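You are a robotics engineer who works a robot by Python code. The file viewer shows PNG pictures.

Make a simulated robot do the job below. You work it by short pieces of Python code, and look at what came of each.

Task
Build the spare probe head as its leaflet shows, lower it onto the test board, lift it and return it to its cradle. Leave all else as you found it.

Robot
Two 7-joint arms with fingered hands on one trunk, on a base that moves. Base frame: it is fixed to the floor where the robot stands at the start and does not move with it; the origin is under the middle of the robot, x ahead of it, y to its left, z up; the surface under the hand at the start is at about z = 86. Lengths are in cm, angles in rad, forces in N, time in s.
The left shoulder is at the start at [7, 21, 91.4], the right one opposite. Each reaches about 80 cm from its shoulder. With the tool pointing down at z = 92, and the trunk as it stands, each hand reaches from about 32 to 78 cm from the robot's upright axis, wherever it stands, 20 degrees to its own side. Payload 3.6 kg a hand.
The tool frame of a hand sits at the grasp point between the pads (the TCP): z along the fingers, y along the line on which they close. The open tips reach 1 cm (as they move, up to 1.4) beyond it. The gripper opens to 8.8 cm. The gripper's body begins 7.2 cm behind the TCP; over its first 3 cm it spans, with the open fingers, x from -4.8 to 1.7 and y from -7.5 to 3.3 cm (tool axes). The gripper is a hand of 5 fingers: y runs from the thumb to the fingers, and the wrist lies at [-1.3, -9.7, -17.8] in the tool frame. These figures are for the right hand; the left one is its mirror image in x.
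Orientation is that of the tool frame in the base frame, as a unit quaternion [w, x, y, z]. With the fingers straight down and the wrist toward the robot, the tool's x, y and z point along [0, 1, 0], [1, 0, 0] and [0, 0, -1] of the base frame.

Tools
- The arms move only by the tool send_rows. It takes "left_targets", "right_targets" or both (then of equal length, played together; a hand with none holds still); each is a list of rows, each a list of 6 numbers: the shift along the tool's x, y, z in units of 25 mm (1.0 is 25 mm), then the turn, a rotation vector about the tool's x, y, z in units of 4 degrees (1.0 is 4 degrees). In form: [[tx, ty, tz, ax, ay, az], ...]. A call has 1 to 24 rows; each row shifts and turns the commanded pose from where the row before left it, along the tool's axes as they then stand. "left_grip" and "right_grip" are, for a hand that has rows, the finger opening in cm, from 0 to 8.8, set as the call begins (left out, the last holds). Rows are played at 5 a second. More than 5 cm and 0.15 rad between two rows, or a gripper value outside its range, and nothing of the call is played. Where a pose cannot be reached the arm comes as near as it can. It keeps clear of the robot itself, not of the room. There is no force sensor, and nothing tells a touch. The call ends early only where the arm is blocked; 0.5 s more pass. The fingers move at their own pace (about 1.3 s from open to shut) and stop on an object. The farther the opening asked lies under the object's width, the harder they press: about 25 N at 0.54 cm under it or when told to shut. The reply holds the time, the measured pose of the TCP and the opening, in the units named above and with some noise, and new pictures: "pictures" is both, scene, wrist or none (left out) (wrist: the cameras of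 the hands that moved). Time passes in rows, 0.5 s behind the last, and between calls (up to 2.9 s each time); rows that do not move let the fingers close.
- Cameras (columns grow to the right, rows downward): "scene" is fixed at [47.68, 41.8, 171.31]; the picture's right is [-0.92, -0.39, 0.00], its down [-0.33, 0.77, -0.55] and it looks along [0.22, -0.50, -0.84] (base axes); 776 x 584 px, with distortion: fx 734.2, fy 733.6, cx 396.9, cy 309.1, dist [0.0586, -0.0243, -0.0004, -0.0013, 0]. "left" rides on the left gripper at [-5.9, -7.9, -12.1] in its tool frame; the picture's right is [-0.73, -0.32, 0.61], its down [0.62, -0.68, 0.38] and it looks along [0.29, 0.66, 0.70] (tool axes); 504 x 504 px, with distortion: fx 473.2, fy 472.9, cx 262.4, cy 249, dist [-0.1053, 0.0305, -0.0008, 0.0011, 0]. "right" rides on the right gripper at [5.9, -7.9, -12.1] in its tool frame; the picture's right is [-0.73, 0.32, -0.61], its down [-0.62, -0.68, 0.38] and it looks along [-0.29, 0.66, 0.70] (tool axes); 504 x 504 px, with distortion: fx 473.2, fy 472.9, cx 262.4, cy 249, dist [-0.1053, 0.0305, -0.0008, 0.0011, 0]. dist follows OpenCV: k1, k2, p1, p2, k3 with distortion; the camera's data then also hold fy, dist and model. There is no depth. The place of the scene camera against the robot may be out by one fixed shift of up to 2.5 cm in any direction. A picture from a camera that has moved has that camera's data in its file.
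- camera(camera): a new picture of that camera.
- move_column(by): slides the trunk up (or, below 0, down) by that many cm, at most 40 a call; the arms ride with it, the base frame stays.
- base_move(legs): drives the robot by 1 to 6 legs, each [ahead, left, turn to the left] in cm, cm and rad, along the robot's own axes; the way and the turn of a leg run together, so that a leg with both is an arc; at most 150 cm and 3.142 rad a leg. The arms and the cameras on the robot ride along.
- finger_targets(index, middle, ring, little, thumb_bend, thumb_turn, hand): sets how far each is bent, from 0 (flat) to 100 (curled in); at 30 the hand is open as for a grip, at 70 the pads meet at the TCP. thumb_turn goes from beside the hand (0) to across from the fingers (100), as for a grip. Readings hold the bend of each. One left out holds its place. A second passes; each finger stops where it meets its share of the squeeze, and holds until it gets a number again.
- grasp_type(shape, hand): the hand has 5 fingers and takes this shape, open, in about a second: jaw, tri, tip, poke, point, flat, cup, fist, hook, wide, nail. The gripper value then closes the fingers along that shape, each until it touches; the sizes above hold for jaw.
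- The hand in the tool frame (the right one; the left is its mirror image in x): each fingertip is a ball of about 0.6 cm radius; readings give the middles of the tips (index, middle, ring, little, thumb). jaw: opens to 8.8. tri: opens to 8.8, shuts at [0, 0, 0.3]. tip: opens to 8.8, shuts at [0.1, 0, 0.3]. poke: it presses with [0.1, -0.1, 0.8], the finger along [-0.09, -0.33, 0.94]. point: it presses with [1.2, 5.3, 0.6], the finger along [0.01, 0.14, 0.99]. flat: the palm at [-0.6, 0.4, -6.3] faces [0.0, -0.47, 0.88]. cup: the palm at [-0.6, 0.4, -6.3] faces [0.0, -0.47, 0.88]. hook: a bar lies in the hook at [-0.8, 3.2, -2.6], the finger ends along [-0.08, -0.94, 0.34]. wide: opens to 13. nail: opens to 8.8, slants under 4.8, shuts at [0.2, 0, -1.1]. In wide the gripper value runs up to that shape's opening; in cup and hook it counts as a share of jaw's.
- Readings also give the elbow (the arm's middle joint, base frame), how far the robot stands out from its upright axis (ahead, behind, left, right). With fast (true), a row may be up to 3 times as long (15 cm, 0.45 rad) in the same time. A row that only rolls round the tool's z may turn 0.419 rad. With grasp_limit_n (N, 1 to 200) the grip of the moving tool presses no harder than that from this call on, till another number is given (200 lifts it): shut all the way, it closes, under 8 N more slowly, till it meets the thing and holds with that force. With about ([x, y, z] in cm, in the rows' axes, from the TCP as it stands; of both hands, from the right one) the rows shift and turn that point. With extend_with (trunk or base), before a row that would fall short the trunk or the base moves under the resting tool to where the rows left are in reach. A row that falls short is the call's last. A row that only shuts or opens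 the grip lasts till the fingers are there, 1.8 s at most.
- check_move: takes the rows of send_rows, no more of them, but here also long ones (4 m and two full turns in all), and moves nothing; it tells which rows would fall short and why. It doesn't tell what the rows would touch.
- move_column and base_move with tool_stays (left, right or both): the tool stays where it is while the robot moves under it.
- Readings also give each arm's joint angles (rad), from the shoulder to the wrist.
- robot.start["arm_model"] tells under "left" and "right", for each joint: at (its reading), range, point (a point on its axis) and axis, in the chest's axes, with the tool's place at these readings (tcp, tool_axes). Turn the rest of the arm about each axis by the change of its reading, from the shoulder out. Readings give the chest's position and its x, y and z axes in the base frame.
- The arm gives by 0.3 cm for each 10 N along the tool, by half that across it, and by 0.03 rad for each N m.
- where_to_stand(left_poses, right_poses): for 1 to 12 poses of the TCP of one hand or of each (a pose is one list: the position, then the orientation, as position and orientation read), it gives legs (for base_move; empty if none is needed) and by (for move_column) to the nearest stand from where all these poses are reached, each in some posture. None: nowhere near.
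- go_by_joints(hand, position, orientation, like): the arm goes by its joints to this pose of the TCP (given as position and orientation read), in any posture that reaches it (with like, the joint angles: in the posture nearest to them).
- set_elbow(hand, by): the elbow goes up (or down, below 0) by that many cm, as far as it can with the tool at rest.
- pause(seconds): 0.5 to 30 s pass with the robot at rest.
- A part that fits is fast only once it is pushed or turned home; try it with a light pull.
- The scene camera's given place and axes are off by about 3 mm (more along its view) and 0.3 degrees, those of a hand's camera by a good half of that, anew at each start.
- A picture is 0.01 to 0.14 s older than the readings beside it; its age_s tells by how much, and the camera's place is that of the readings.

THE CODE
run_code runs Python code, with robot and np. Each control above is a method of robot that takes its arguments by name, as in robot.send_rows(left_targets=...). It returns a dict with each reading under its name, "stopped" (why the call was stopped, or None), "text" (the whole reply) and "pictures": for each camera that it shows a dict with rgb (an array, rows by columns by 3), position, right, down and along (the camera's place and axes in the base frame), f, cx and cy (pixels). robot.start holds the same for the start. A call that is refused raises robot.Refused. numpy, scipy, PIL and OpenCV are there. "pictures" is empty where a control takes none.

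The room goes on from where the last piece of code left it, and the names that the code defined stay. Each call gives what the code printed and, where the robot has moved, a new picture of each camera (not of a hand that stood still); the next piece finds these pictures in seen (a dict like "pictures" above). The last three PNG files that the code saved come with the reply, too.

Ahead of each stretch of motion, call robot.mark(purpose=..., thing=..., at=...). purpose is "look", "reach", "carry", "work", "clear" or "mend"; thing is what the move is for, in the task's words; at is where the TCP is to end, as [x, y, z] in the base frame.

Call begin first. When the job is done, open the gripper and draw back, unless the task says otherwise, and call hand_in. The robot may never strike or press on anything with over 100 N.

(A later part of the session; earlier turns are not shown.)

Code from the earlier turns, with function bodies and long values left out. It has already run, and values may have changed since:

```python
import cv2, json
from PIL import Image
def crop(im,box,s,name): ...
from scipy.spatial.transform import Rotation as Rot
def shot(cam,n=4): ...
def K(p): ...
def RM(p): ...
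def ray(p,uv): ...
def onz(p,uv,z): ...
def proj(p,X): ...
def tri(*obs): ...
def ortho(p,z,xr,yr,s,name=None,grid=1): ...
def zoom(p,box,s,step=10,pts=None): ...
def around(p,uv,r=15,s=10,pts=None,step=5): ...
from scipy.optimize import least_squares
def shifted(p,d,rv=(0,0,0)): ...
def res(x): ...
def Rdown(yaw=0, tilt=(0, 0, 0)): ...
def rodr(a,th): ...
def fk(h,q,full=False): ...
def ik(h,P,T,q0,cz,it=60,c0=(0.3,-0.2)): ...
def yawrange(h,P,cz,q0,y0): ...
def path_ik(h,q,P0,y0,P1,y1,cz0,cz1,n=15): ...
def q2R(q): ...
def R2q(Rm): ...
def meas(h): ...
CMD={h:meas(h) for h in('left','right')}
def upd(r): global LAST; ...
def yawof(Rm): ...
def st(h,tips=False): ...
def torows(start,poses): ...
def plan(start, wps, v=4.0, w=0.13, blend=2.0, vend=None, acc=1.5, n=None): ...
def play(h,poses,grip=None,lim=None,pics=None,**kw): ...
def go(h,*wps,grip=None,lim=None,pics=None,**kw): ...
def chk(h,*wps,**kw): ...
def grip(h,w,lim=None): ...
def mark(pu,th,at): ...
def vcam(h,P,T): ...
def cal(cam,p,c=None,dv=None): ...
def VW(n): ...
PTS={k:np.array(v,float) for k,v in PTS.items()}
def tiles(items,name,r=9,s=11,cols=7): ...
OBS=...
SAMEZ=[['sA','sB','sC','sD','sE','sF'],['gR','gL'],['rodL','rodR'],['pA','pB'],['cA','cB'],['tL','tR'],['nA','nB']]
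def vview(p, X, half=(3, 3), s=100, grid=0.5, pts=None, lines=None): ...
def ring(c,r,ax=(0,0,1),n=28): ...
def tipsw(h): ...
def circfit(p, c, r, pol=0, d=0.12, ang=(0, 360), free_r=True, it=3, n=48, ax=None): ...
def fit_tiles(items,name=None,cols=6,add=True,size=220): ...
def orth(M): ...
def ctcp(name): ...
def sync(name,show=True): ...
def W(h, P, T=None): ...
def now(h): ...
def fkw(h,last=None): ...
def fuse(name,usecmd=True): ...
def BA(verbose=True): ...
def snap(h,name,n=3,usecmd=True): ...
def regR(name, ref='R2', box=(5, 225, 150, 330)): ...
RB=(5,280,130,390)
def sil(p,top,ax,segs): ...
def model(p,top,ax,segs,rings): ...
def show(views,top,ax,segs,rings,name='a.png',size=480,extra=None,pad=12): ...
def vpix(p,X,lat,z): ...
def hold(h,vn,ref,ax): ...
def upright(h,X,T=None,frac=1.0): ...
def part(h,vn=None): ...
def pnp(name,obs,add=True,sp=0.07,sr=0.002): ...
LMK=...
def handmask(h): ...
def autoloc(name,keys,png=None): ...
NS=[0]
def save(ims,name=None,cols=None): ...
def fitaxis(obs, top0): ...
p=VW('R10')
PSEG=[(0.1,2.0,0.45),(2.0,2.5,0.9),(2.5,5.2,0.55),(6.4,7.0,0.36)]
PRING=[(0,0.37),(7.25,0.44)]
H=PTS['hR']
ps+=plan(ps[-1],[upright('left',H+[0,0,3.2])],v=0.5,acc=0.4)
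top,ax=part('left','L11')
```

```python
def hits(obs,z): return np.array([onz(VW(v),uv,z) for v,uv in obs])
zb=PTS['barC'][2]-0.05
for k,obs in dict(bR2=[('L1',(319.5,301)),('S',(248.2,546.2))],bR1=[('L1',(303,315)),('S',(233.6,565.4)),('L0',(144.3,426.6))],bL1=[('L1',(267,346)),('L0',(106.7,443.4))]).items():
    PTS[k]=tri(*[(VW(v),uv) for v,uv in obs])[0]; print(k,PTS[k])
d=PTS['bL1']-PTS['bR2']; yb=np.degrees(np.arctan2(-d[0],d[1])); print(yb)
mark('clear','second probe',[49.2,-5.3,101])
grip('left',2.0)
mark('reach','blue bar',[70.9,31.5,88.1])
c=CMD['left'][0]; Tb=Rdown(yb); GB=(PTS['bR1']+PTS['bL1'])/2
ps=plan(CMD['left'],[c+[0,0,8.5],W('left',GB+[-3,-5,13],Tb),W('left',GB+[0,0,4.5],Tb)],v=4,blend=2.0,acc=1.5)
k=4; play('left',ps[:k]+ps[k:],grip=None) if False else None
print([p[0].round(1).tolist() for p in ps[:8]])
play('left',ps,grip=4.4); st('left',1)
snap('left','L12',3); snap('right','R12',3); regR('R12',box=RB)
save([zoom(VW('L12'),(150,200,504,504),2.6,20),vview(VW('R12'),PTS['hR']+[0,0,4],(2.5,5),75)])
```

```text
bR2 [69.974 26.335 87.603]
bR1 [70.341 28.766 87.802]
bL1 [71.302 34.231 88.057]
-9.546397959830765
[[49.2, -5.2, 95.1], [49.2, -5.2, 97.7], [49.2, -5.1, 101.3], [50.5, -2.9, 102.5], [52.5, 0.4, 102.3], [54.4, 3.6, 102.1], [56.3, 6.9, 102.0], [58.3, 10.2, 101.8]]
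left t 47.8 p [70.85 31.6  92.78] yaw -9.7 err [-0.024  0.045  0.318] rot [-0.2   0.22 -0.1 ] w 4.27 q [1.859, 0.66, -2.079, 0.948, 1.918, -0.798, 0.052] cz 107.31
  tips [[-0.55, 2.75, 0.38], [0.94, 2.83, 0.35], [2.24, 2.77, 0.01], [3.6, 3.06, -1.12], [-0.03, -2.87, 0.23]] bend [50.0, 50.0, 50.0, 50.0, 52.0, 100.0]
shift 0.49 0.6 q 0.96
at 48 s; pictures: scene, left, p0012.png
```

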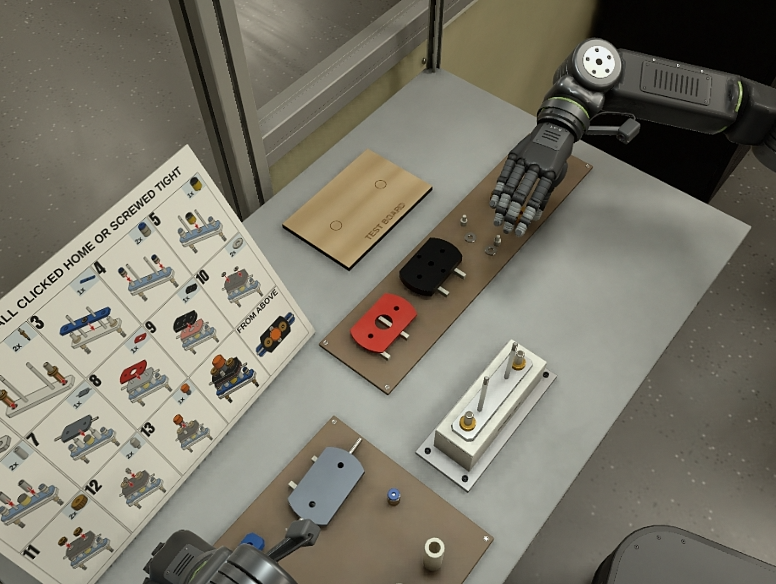

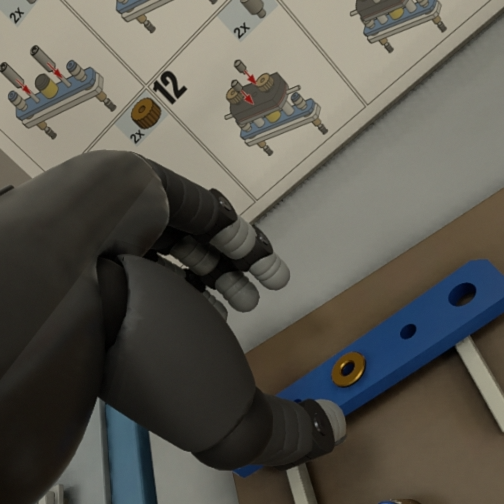

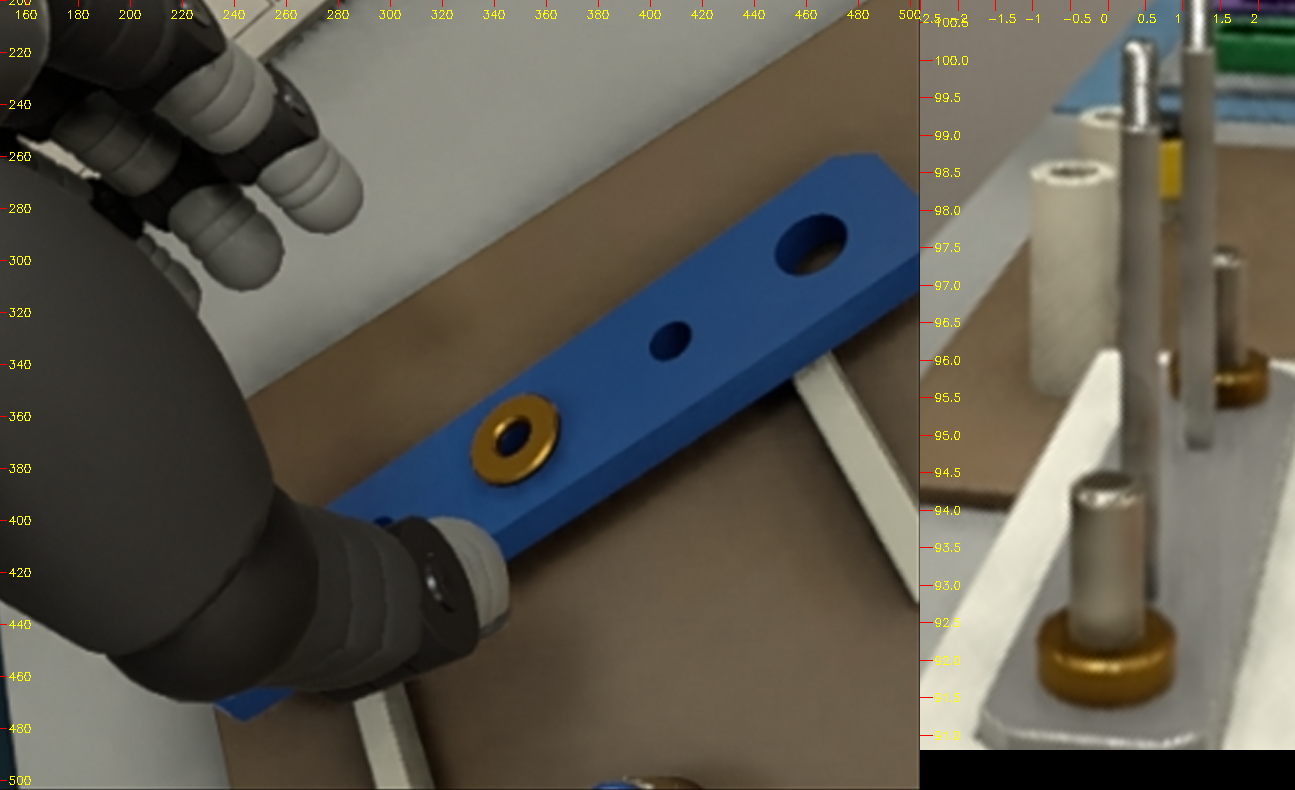

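```python
for k in('bR2','bR1','bL1'): PTS[k][2]=87.92
OBS['bR2']={'L1':(319.5,301),'S':(248.2,546.2)}; OBS['bR1']={'L1':(303,315),'S':(233.6,565.4),'L0':(144.3,426.6)}; OBS['bL1']={'L1':(267,346),'L0':(106.7,443.4)}
OBS['bR2']['L12']=(461.9,294.2); OBS['bR1']['L12']=(407.7,331.2); OBS['barC']['L12']=(347.7,368.6)
SAMEZ.append(['bR2','bR1','bL1'])
for vn,keys in (('L5',['rodR','sA','cA','gL']),('L8',['sB','sC','cA','gR']),('L10',['sB','hR'])):
    for k in keys:
        c,r=circfit(VW(vn),PTS[k],LMK[k][0],**LMK[k][1]); OBS[k][vn]=tuple(proj(VW(vn),c))
OBS['tR']['L10']=(218.5,94.3)
BA(); sync('L12')
d=PTS['bL1']-PTS['bR2']; print(np.degrees(np.arctan2(-d[0],d[1])),np.linalg.norm(d),np.linalg.norm(PTS['bL1']-PTS['bR1']))
def top_view(vn,c,yaw,half=(2.5,7),s=80,lines=None):
    p=VW(vn); u=np.array([-np.sin(np.radians(yaw)),np.cos(np.radians(yaw)),0]); v=np.array([u[1],-u[0],0]); c=np.array(c,float)
    a=np.arange(half[0],-half[0],-1/s); b=np.arange(half[1],-half[1],-1/s); A,B=np.meshgrid(a,b,indexing='ij')
    uv=proj(p,c+A.reshape(-1,1)*v+B.reshape(-1,1)*u).astype(np.float32)
    im=cv2.remap(p['rgb'],uv[:,0].reshape(A.shape),uv[:,1].reshape(A.shape),cv2.INTER_CUBIC)
    g=0.5 if s>=70 else 1
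    for t in np.arange(np.ceil(-half[0]/g)*g,half[0],g):
        r=int(round((half[0]-t)*s)); cv2.line(im,(0,r),(10,r),(255,0,0),1); cv2.putText(im,f'{t:g}',(12,r+4),0,0.38,(255,255,0),1)
    for t in np.arange(np.ceil(-half[1]/g)*g,half[1],g):
        r=int(round((half[1]-t)*s)); cv2.line(im,(r,0),(r,10),(255,0,0),1); cv2.putText(im,f'{t:g}',(r-8,22),0,0.38,(255,255,0),1)
    cv2.drawMarker(im,(int(half[1]*s),int(half[0]*s)),(0,255,0),0,10,1)
    for Q in (lines or []):
        for X in np.reshape(Q,(-1,3)):
            Y=onz(p,proj(p,X),c[2])-c; cv2.circle(im,(int((half[1]-Y@u)*s*16),int((half[0]-Y@v)*s*16)),16,(0,255,0),-1,cv2.LINE_AA,4)
    return im
yb=np.degrees(np.arctan2(-d[0],d[1])); GB=(PTS['bR1']+PTS['bL1'])/2
save(top_view('L12',GB,yb,(2.5,7.5),90))
```

```text
scene [-1.779 -0.416 -0.219] [-0.201 -0.135  0.117]
left [-0.171  0.133  0.053] [-0.239 -0.067  0.103]
right [ 0.07   0.038 -0.169] [ 0.083 -0.09   0.058]
sA [74.33 -1.15 86.68] {}; sB [64.09  1.68 86.68] {}; sC [68.21  8.71 86.67] {}; sD [ 50.82 -46.49  86.68] {}; sE [45.99 14.88 86.69] {}; sF [ 61.04 -49.4   86.68] {}; gR [64.68 14.03 88.05] {}; gL [65.65 19.54 88.06] {}; rodL [51.65  2.58 99.73] {}; rodR [50.17 -2.84 99.73] {}; hR [49.55 -5.2  91.81] {}; pA [50.67 19.6  94.51] {}; pB [52.32 25.38 94.51] {'R2': 0.7}; cA [57.41 14.94 88.61] {}; cB [65.68 33.58 88.61] {}; barC [70.99 31.6  88.02] {}; tL [ 81.75 -19.72  86.97] {}; tR [ 79.   -29.85  86.97] {}; nA [ 61.3  -34.02  88.26] {}; nB [ 57.21 -31.91  88.26] {}; hL [52.31  4.92 91.79] {}; bR2 [69.97 26.47 87.81] {'L1': 0.6}; bR1 [70.44 28.87 87.81] {}; bL1 [71.54 34.47 87.83] {'L1': 0.6, 'L0': 0.7}; 
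L12 tcp [70.856 31.497 92.72 ] yaw -9.6 off [-0.018 -0.058  0.258] [-0.11  0.08 -0.07] reading-cam [-0.006  0.103  0.06 ]
-11.100444203743548 8.157003498405604 5.710777748722677
at 48 s; pictures: p0013.png
```

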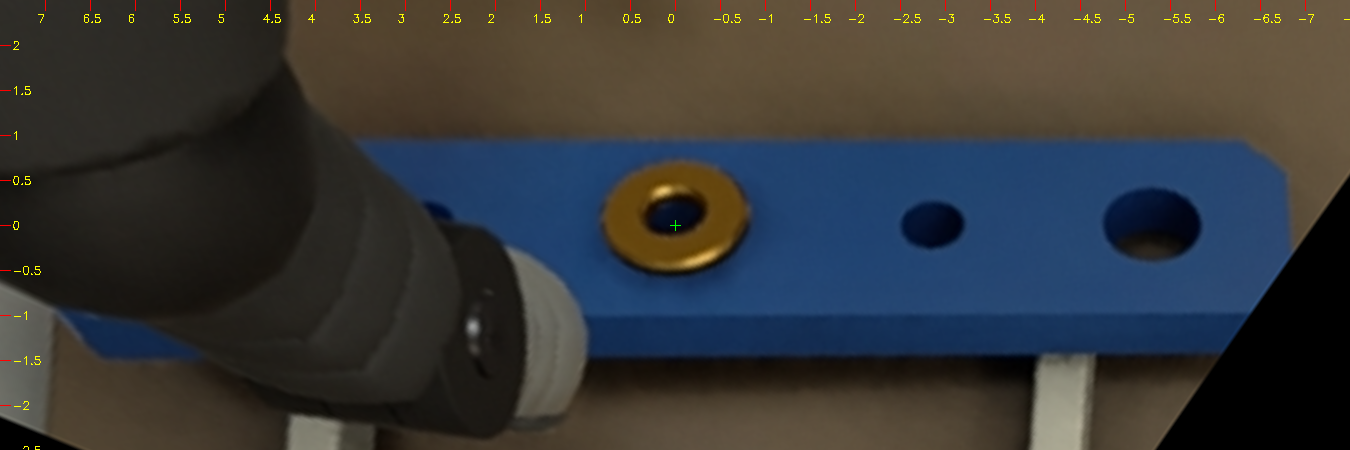

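```python
C0=(PTS['rodL']+PTS['rodR'])/2; U=PTS['rodL']-PTS['rodR']; U[2]=0; U/=np.linalg.norm(U); V=np.array([U[1],-U[0],0]); YAW=np.degrees(np.arctan2(-U[0],U[1])); print(C0,YAW)
def frame(yaw,roll=0,pitch=0):
    # columns: along (to the left), across (away), up
    Rz=Rot.from_euler('z',yaw,degrees=True).as_matrix(); M=Rz@Rot.from_euler('y',roll,degrees=True).as_matrix()@Rot.from_euler('x',pitch,degrees=True).as_matrix()
    return np.c_[M[:,1],M[:,0],M[:,2]]
def poly(P,step=0.25,closed=True):
    P=np.array(P,float); o=[]
    for i in range(len(P) if closed else len(P)-1):
        a,b=P[i],P[(i+1)%len(P)]; n=max(1,int(np.linalg.norm(b-a)/step)); o+=[a+(b-a)*k/n for k in range(n)]
    return np.array(o)
def barmodel(L=6.7,w=1.3,t=0.7,ch=0.5):
    o=[(L-ch,w),(L,w-ch),(L,-w+ch),(L-ch,-w),(-L+ch,-w),(-L,-w+ch),(-L,w-ch),(-L+ch,w)]
    M=[poly([(a,b,0) for a,b in o],0.4),poly([(L-ch,-w,-t),(-L+ch,-w,-t),(-L,-w+ch,-t),(-L,w-ch,-t),(-L+ch,w,-t)],0.4,False)]
    for a,r in((2.8,.35),(-2.8,.35),(5.2,.53),(-5.2,.53)): M.append(ring([a,0,0],r,n=10))
    return np.concatenate(M)
def showM(views,M,size=600,pad=8,cols=None):
    ims=[]
    for vn in views:
        p=VW(vn); uv=proj(p,M); ok=(uv[:,0]>-5)&(uv[:,0]<p['rgb'].shape[1]+5)&(uv[:,1]>-5)&(uv[:,1]<p['rgb'].shape[0]+5); uv=uv[ok]
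        lo=uv.min(0)-pad; hi=uv.max(0)+pad; s=size/(hi-lo).max()
        ims.append(zoom(p,(int(lo[0]),int(lo[1]),int(hi[0]),int(hi[1])),s,20,pts=uv))
    save(ims,cols=cols)
cb=np.array([70.97,31.62,87.8]); M=cb+barmodel()@frame(-11.3,21).T
showM(['L12','R2','L1','L0'],M,size=560,cols=2)
save([vview(VW('R2'),cb-6.7*frame(-11.3)[:,0],(4.5,2),110),vview(VW('R2'),np.r_[PTS['gR'][:2],87.5],(4.5,2),100)])
```

```text
[50.913 -0.129 99.728] -15.305472205133912
at 48 s; pictures: p0014.png, p0015.png
```

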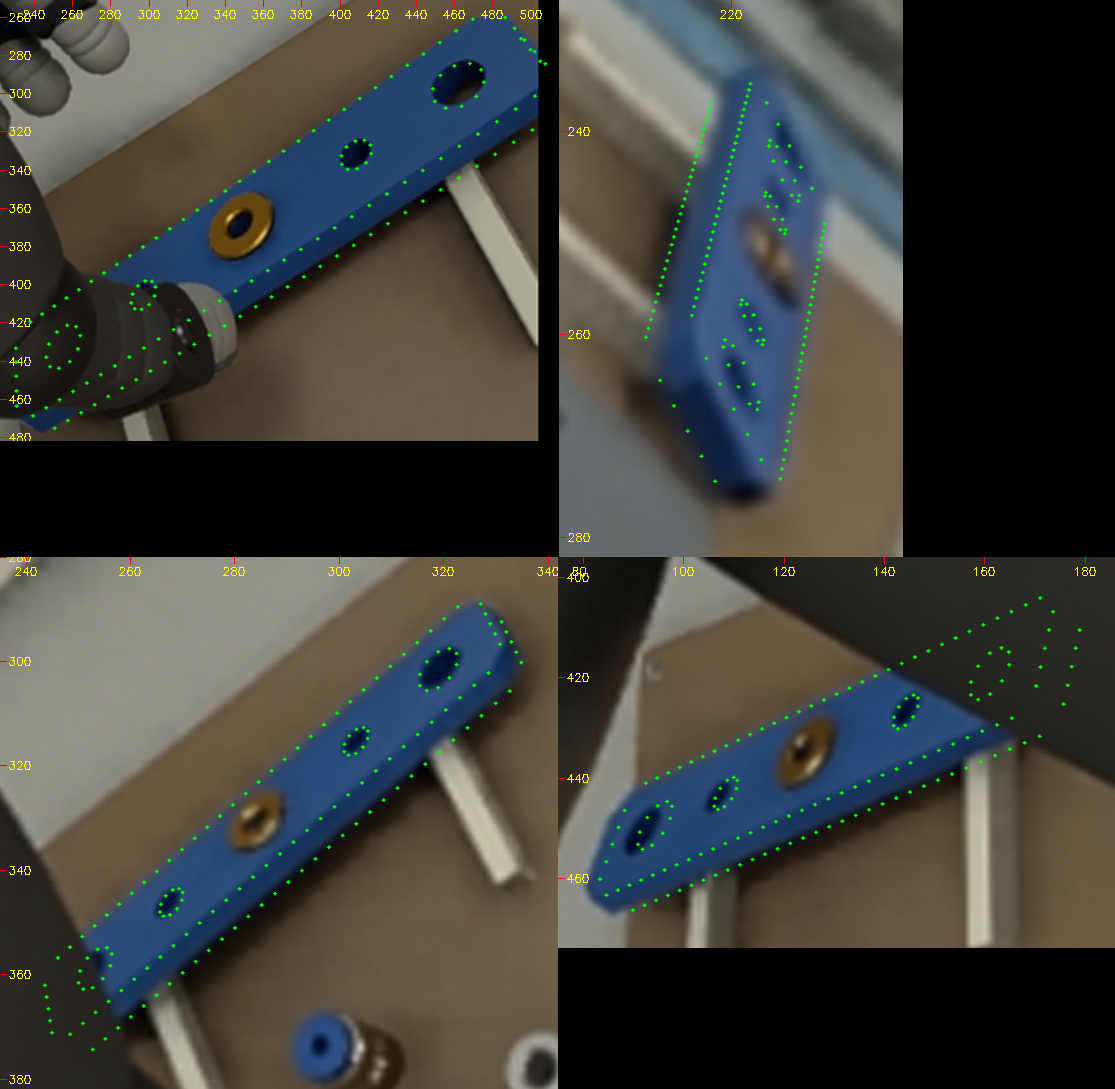

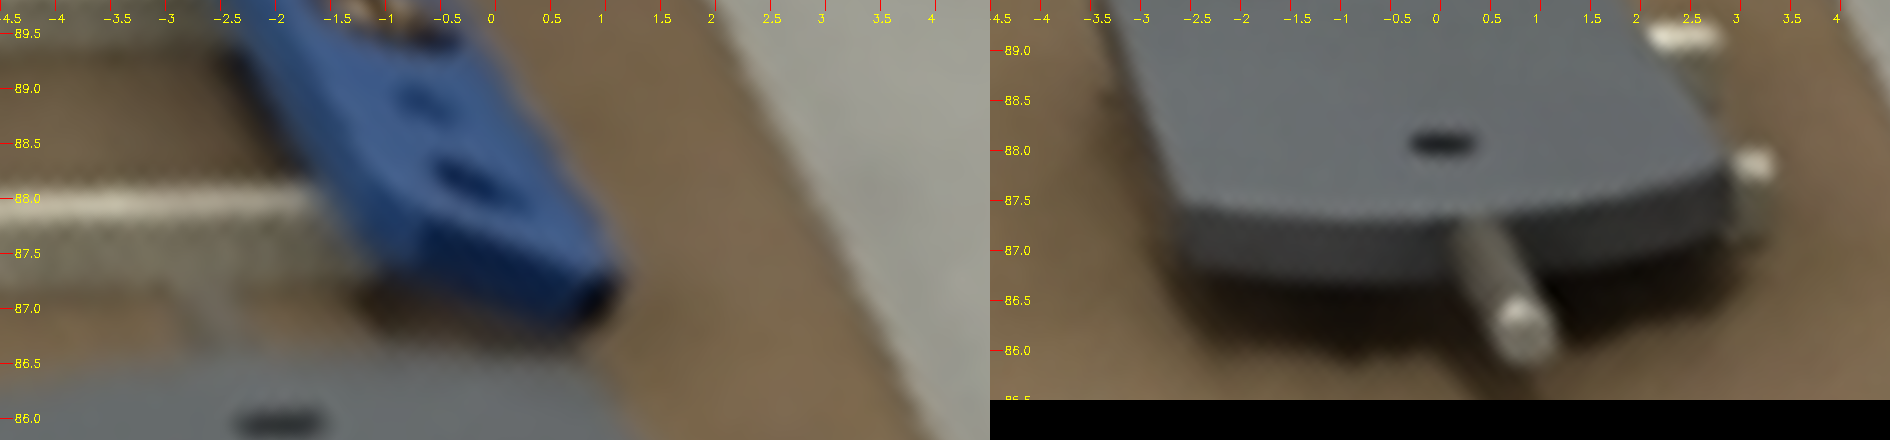

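```python
Fb=frame(-11.3); cb=np.array([70.97,31.62,87.76])
cb[:2]=onz(VW('L12'),(407.7,331.2),87.76)[:2]+2.8*Fb[:2,0]; print(cb)
Tb=Rdown(-11.3,(13,0,0)); G=np.r_[cb[:2],87.86]-0.1*Fb[:,0]
go('left',W('left',G+[0,0,1.8],Tb),W('left',G,Tb),grip=3.6,v=0.8,w=0.06,acc=0.6,blend=0.8); st('left',1)
snap('left','L13',2); sync('L13'); print(tipsw('left'))
M=cb+barmodel(6.75,1.33,0.6)@frame(-11.3,22.5).T
save(zoom(VW('L13'),(170,180,480,450),3,20,pts=proj(VW('L13'),M)))
```

```text
[71.017 31.622 87.76 ]
left t 49.7 p [71.09 31.43 88.12] yaw -11.5 err [ 0.075 -0.152  0.518] rot [-0.01 -0.53 -0.31] w 3.56 q [1.637, 0.367, -1.972, 0.337, 2.061, -1.093, -0.284] cz 107.71
  tips [[-0.46, 2.22, 0.33], [0.9, 2.46, 0.3], [2.25, 2.59, 0.06], [3.59, 2.63, -1.14], [0.06, -2.47, 0.24]] bend [55.0, 54.0, 53.0, 53.0, 53.0, 100.0]
L13 tcp [71.059 31.516 87.878] yaw -11.3 off [ 0.043 -0.066  0.276] [ 0.04 -0.29 -0.16] reading-cam [ 0.031 -0.086  0.242]
[[73.053 30.563 87.318]
 [73.561 31.847 87.301]
 [74.006 33.134 87.513]
 [74.564 34.383 88.681]
 [68.688 31.98  88.417]]
at 50 s; pictures: scene, left, p0016.png
```

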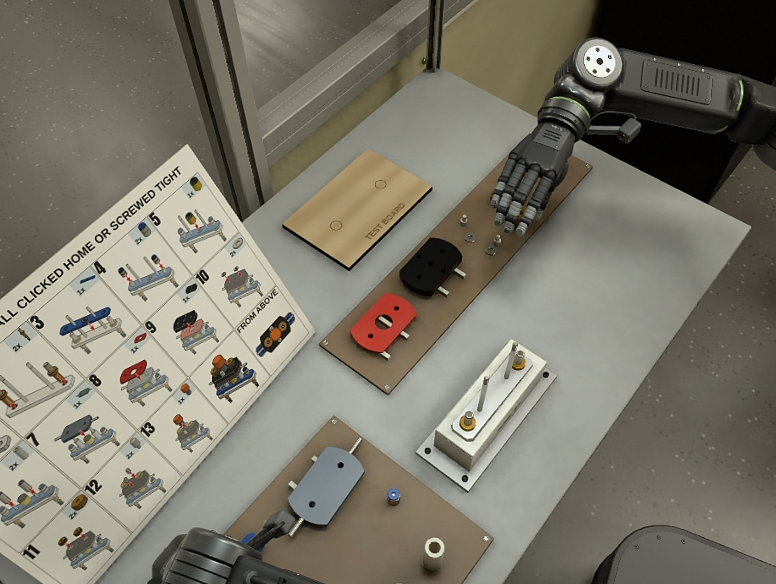

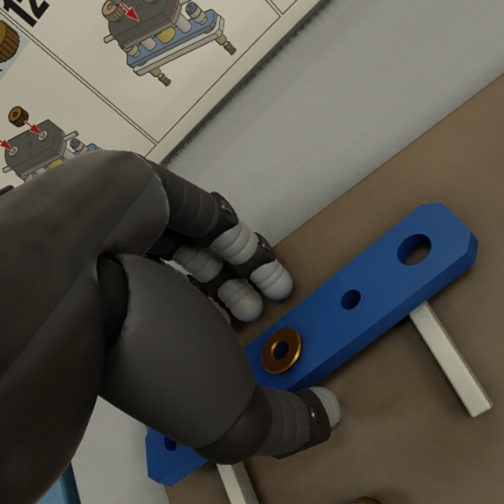

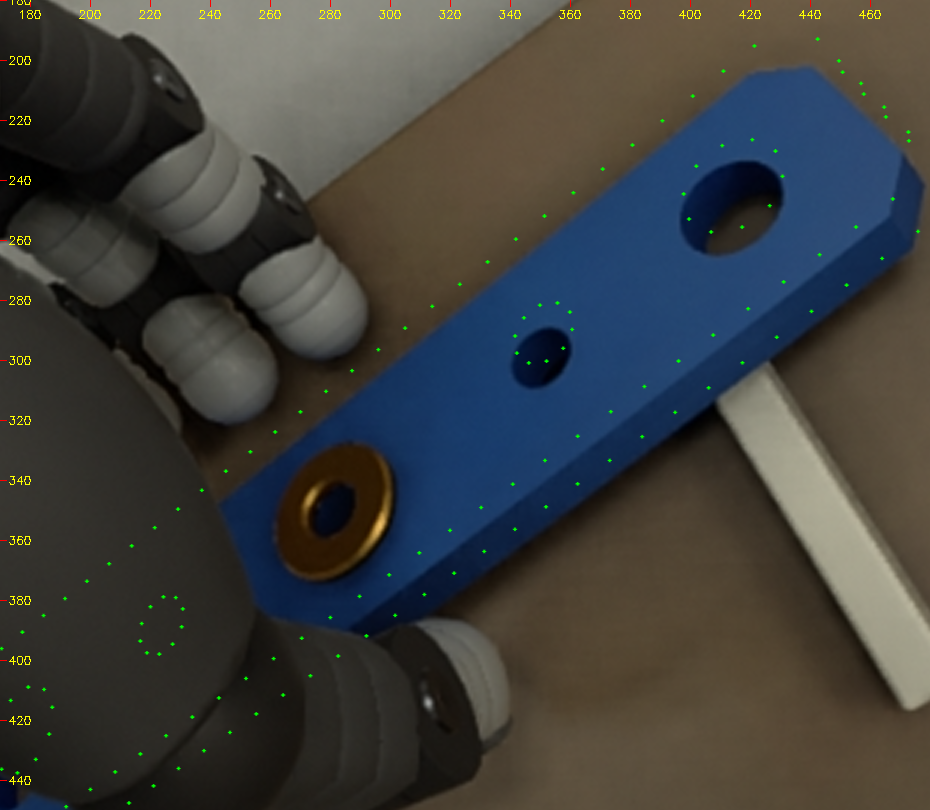

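```python
c,Rc=CMD['left']
play('left',[(c+[0,0,0.08],Rc)],lim=10)
r=upd(robot.finger_targets(hand='left',index=62,middle=62,thumb_bend=63)); st('left',1)
snap('left','L14',2,usecmd=False); print(tipsw('left'))
save(zoom(VW('L14'),(170,180,480,450),3,20))
```

```text
left t 51.7 p [71.06 31.42 88.13] yaw -11.5 err [ 0.045 -0.162  0.448] rot [ 0.   -0.37 -0.3 ] w 2.07 q [1.639, 0.367, -1.972, 0.34, 2.059, -1.093, -0.284] cz 107.69
  tips [[-0.45, 2.21, 0.34], [0.9, 2.13, 0.46], [2.25, 2.59, 0.06], [3.59, 2.63, -1.14], [-0.03, -1.44, 0.23]] bend [56.0, 56.0, 53.0, 53.0, 63.0, 100.0]
[[73.011 30.565 87.315]
 [73.179 31.909 87.22 ]
 [73.974 33.124 87.515]
 [74.536 34.373 88.682]
 [69.628 31.681 88.219]]
at 52 s; pictures: scene, left, p0017.png
```

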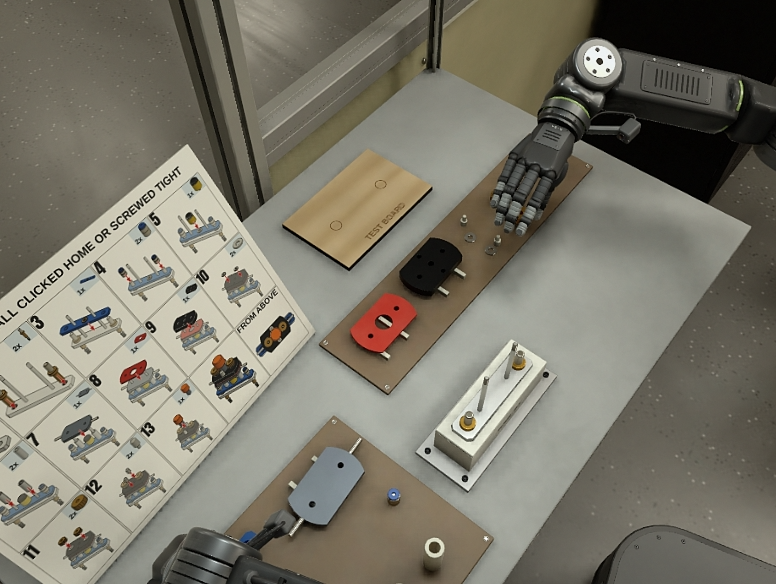

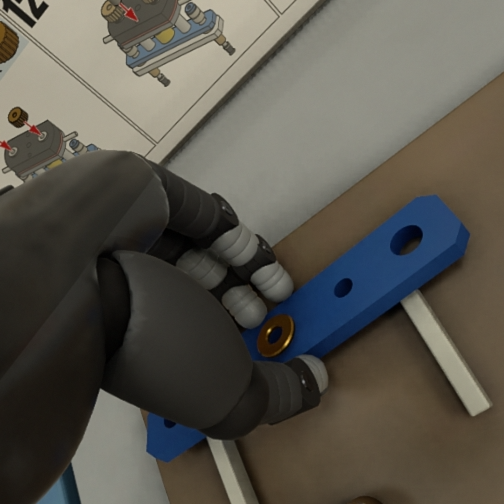

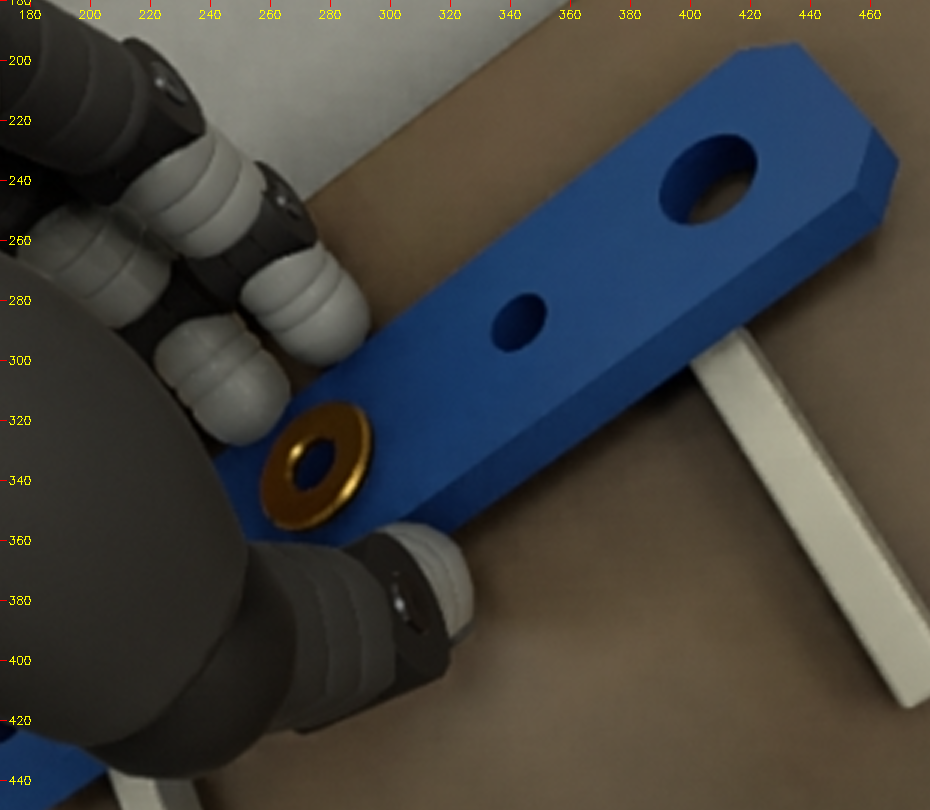

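```python
mark('carry','blue bar',[50.9,-0.1,94.2])
c,Rc=CMD['left']
go('left',c+[-0.2,0,2.6],v=0.6,acc=0.3); st('left',1)
snap('left','L15',2); snap('right','R15',2); regR('R15',box=RB)
save([zoom(VW('L15'),(130,170,490,470),2.8,20),vview(VW('R15'),cb+[0,0,1.5]-3*Fb[:,0],(4,3),100)])
```

```text
left t 53.5 p [70.94 31.59 90.36] yaw -11.4 err [0.125 0.008 0.078] rot [ 0.12 -0.13 -0.24] w 1.62 q [1.688, 0.389, -1.965, 0.386, 2.035, -1.129, -0.255] cz 107.5
  tips [[-0.45, 2.21, 0.34], [0.99, 2.07, 0.56], [2.25, 2.59, 0.06], [3.59, 2.63, -1.14], [-0.06, -0.86, 0.11]] bend [56.0, 55.0, 53.0, 53.0, 62.0, 100.0]
shift 0.41 0.72 q 0.97
at 54 s; pictures: scene, left, p0018.png
```

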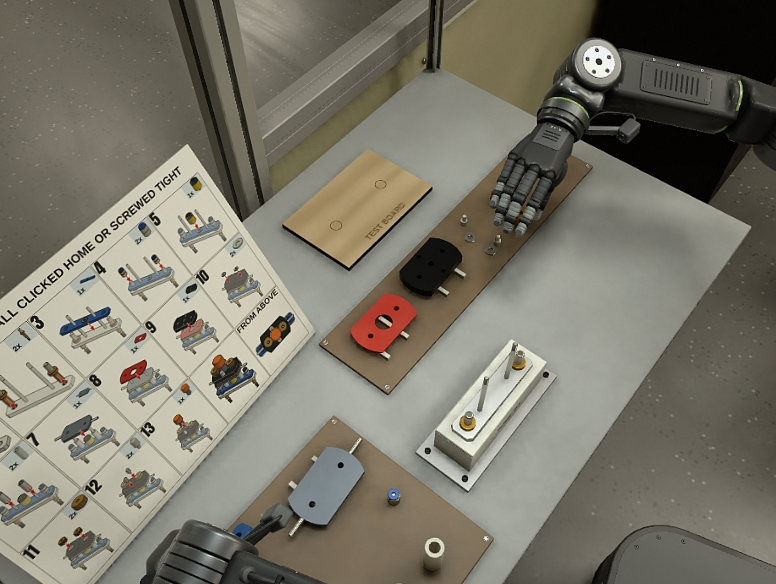

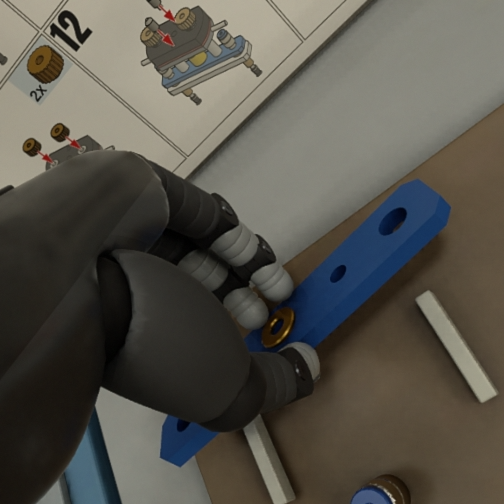

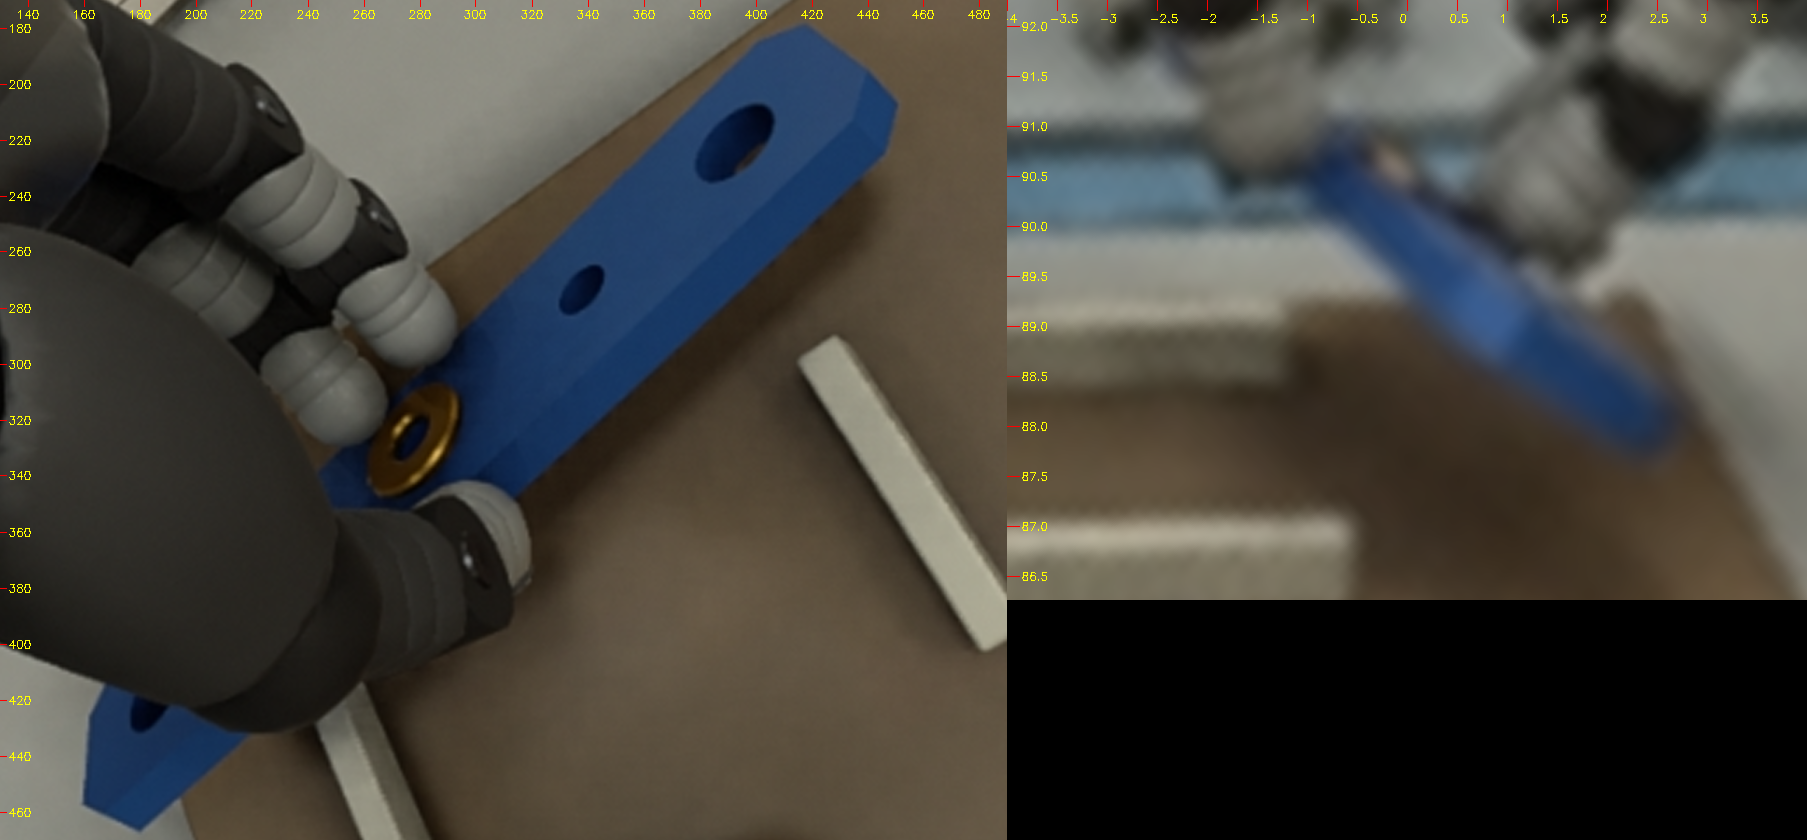

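```python
p=VW('L15'); sync('L15')
def px(z,box,s): return (box[0]+z[0]/s,box[1]+z[1]/s)
B=(130,170)
rail=[onz(p,uv,87.48) for uv in [px((818,349),B,2.8),(489.5,397)]]; print('right rail',rail)
print('left rail',onz(p,(283,500),87.48),onz(p,px((345,705),B,2.8),87.48))
print('cap',proj(p,PTS['cB']))
def fitpose(obs,c0,ang0,prior=None):
    def f(x):
        F=frame(*x[3:]); o=[proj(VW(v),x[:3]+F@np.array(m))-np.array(uv) for v,m,uv in obs]
        if prior: o.append(prior(x))
        return np.concatenate(o)
    s=least_squares(f,np.r_[c0,ang0],loss='soft_l1'); print('pose',s.x.round(2),'res',s.fun.round(1)); return s.x
BL,BW,BT,BC=6.75,1.33,0.6,0.5
obs=[('L15',(-2.8,0,0),px((581,290),B,2.8)),('L15',(-5.2,0,0),px((735,143),B,2.8)),('L15',(0,0,0.18),px((412,438),B,2.8)),
('L15',(-BL+BC,BW,0),px((757,40),B,2.8)),('L15',(-BL,BW-BC,0),px((805,25),B,2.8)),('L15',(-BL,-BW+BC,0),px((868,71),B,2.8)),('L15',(-BL+BC,-BW,0),px((853,118),B,2.8)),('L15',(-BL,-BW+BC,-BT),px((898,104),B,2.8)),('L15',(-BL+BC,-BW,-BT),px((885,154),B,2.8)),
('L15',(BL-BC,-BW,-BT),px((140,831),B,2.8)),('L15',(BL,-BW+BC,-BT),px((83,803),B,2.8))]
x=fitpose(obs,[71.4,31.5,90],[-11,35,0])
M=x[:3]+barmodel(BL,BW,BT,BC)@frame(*x[3:]).T; showM(['L15','R15'],M,size=700)
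```

```text
L15 tcp [70.838 31.634 90.311] yaw -11.3 off [0.023 0.052 0.028] [ 0.08 -0.02 -0.12] reading-cam [ 0.102 -0.044  0.049]
right rail [array([69.278, 27.776, 87.48 ]), array([65.548, 28.764, 87.48 ])]
left rail [67.825 36.702 87.48 ] [70.716 35.779 87.48 ]
cap [370.688 503.119]
pose [71.57 31.73 89.51 -6.36 35.82 -0.45] res [ 0.7 -1.2 -0.7  0.1 -0.9 -1.6  0.3  0.5 -0.1 -0.4 -0.2 -0.4 -0.2  0.8  0.5  0.3  0.2  0.3 -0.9 -0.4 11.8  6. ]
at 54 s; pictures: p0019.png
```

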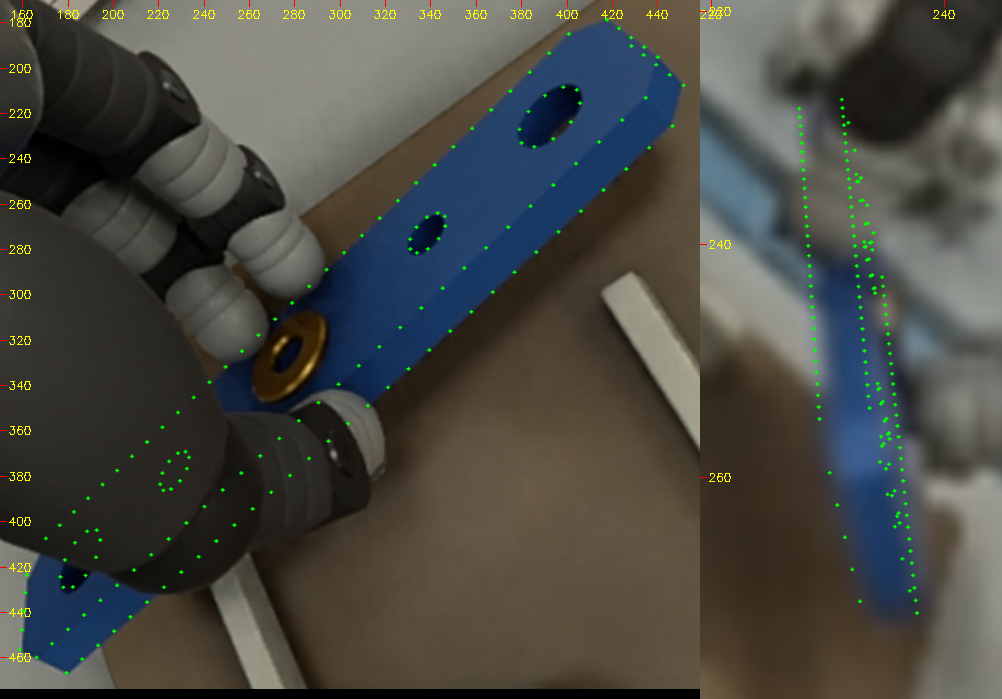

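```python
PTS['spA'],e=tri((VW('L1'),(338.5,378)),(VW('R2'),(180.3,203.5)),(VW('L9'),(99,482))); print(PTS['spA'],e)
PTS['spB'],e=tri((VW('L1'),(292,409)),(VW('R2'),(187.5,197.5))); print(PTS['spB'],e)
HP={}
def holdpose(h,vn,c,F):
    P,T=ctcp(vn); HP[h]=(T.T@(np.array(c)-P),T.T@F); print('in hand',HP[h][0],np.degrees(Rot.from_matrix(HP[h][1]@np.diag([1,1,-1.])).as_rotvec()))
def place(h,c,F):
    T=F@HP[h][1].T; return W(h,np.array(c)-T@HP[h][0],T)
def partpose(h,vn=None):
    P,T=now(h) if vn is None else ctcp(vn); return P+T@HP[h][0],T@HP[h][1]
holdpose('left','L15',x[:3],frame(*x[3:]))
Fr=frame(-13,10); cr=np.array([68.45,30.5,87.48+0.6+0.23+0.12])
a=place('left',cr+[0.3,0,1.0],Fr); b=place('left',cr,Fr); print(b[0],b[1][:,2],yawof(b[1]))
mark('mend','blue bar',b[0])
go('left',a,b,v=1.0,w=0.07,acc=0.6,blend=0.6); st('left',1)
snap('left','L16',2); sync('L16'); c,F=partpose('left','L16')
showM(['L16'],c+barmodel(BL,BW,BT,BC)@F.T,size=800,pad=40)
```

```text
[60.916 32.518 90.191] [array([-16.9,  16.9]), array([ 1.2, -5.5]), array([ 37.6, -49.5])]
[62.32  35.801 90.087] [array([0.7, 0.7]), array([0.6, 0.1])]
in hand [0.233 0.86  0.623] [22.855 -2.708 -4.576]
[67.42  30.5   88.808] [ 0.225 -0.022 -0.974] -17.97562506532631
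left t 55.7 p [67.32 30.48 88.92] yaw -17.9 err [-0.1   -0.02   0.112] rot [-0.05 -0.19  0.06] w 1.42 q [1.866, 0.901, -2.147, 1.401, 1.532, -0.417, 0.295] cz 107.54
  tips [[-0.45, 2.21, 0.34], [0.88, 1.76, 0.54], [2.25, 2.59, 0.06], [3.59, 2.63, -1.14], [0.03, -0.75, 0.08]] bend [56.0, 59.0, 53.0, 53.0, 65.0, 100.0]
L16 tcp [67.354 30.48  88.855] yaw -17.9 off [-0.066 -0.02   0.047] [-0.01 -0.09  0.03] reading-cam [-0.034 -0.     0.065]
at 56 s; pictures: scene, left, p0020.png
```

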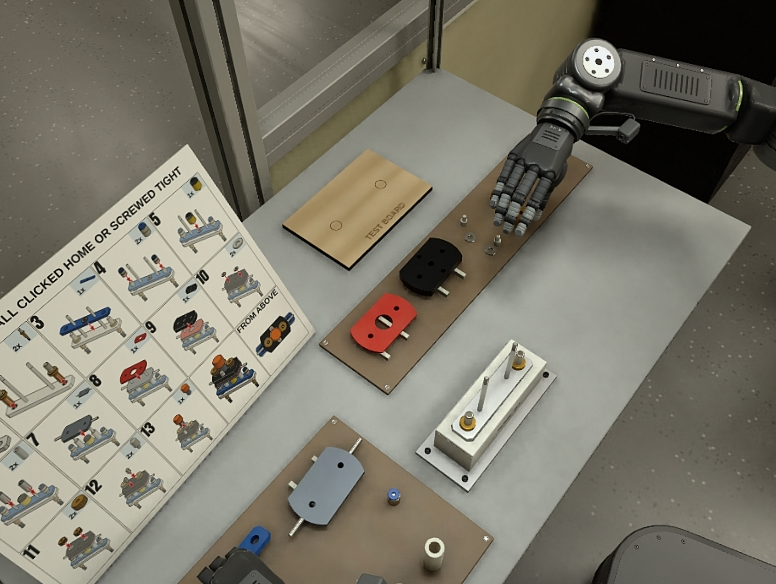

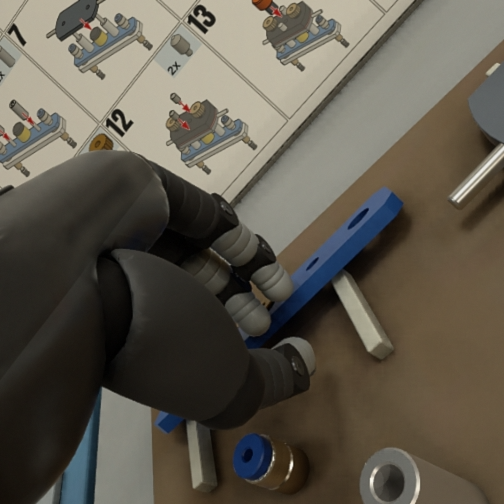

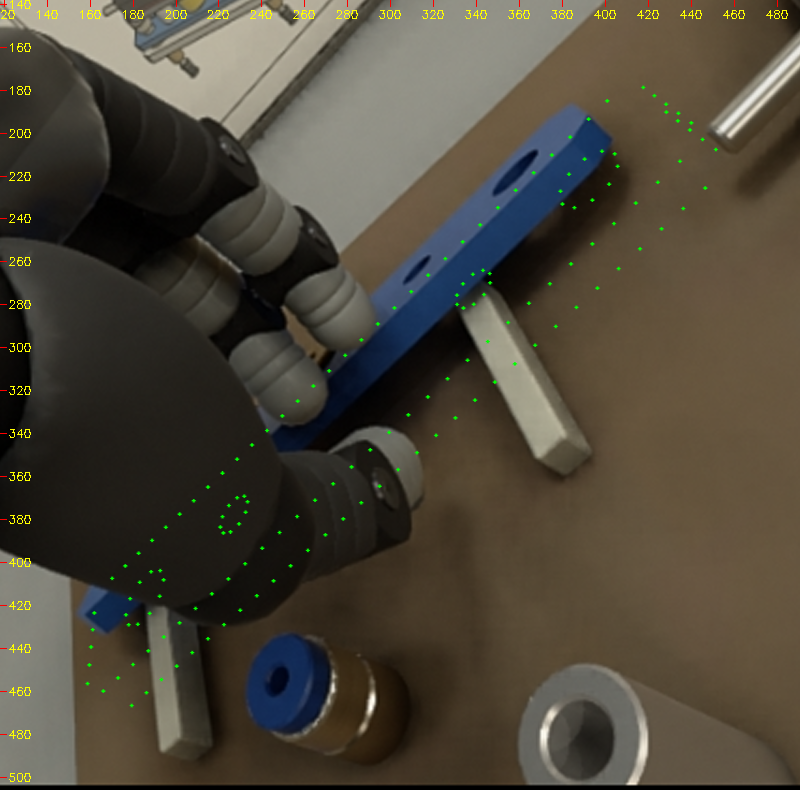

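```python
snap('right','R16',3); regR('R16',box=RB); snap('scene','S6',4)
save([zoom(VW('L16'),(280,170,420,300),5.5,10),zoom(VW('L16'),(140,390,230,450),5,10),zoom(VW('S6'),(225,515,285,570),9,10)])
save(vview(VW('R16'),np.array([69,25.5,88]),(4,2.5),130))
```

```text
shift 0.31 0.66 q 0.97
at 56 s; pictures: p0021.png, p0022.png
```

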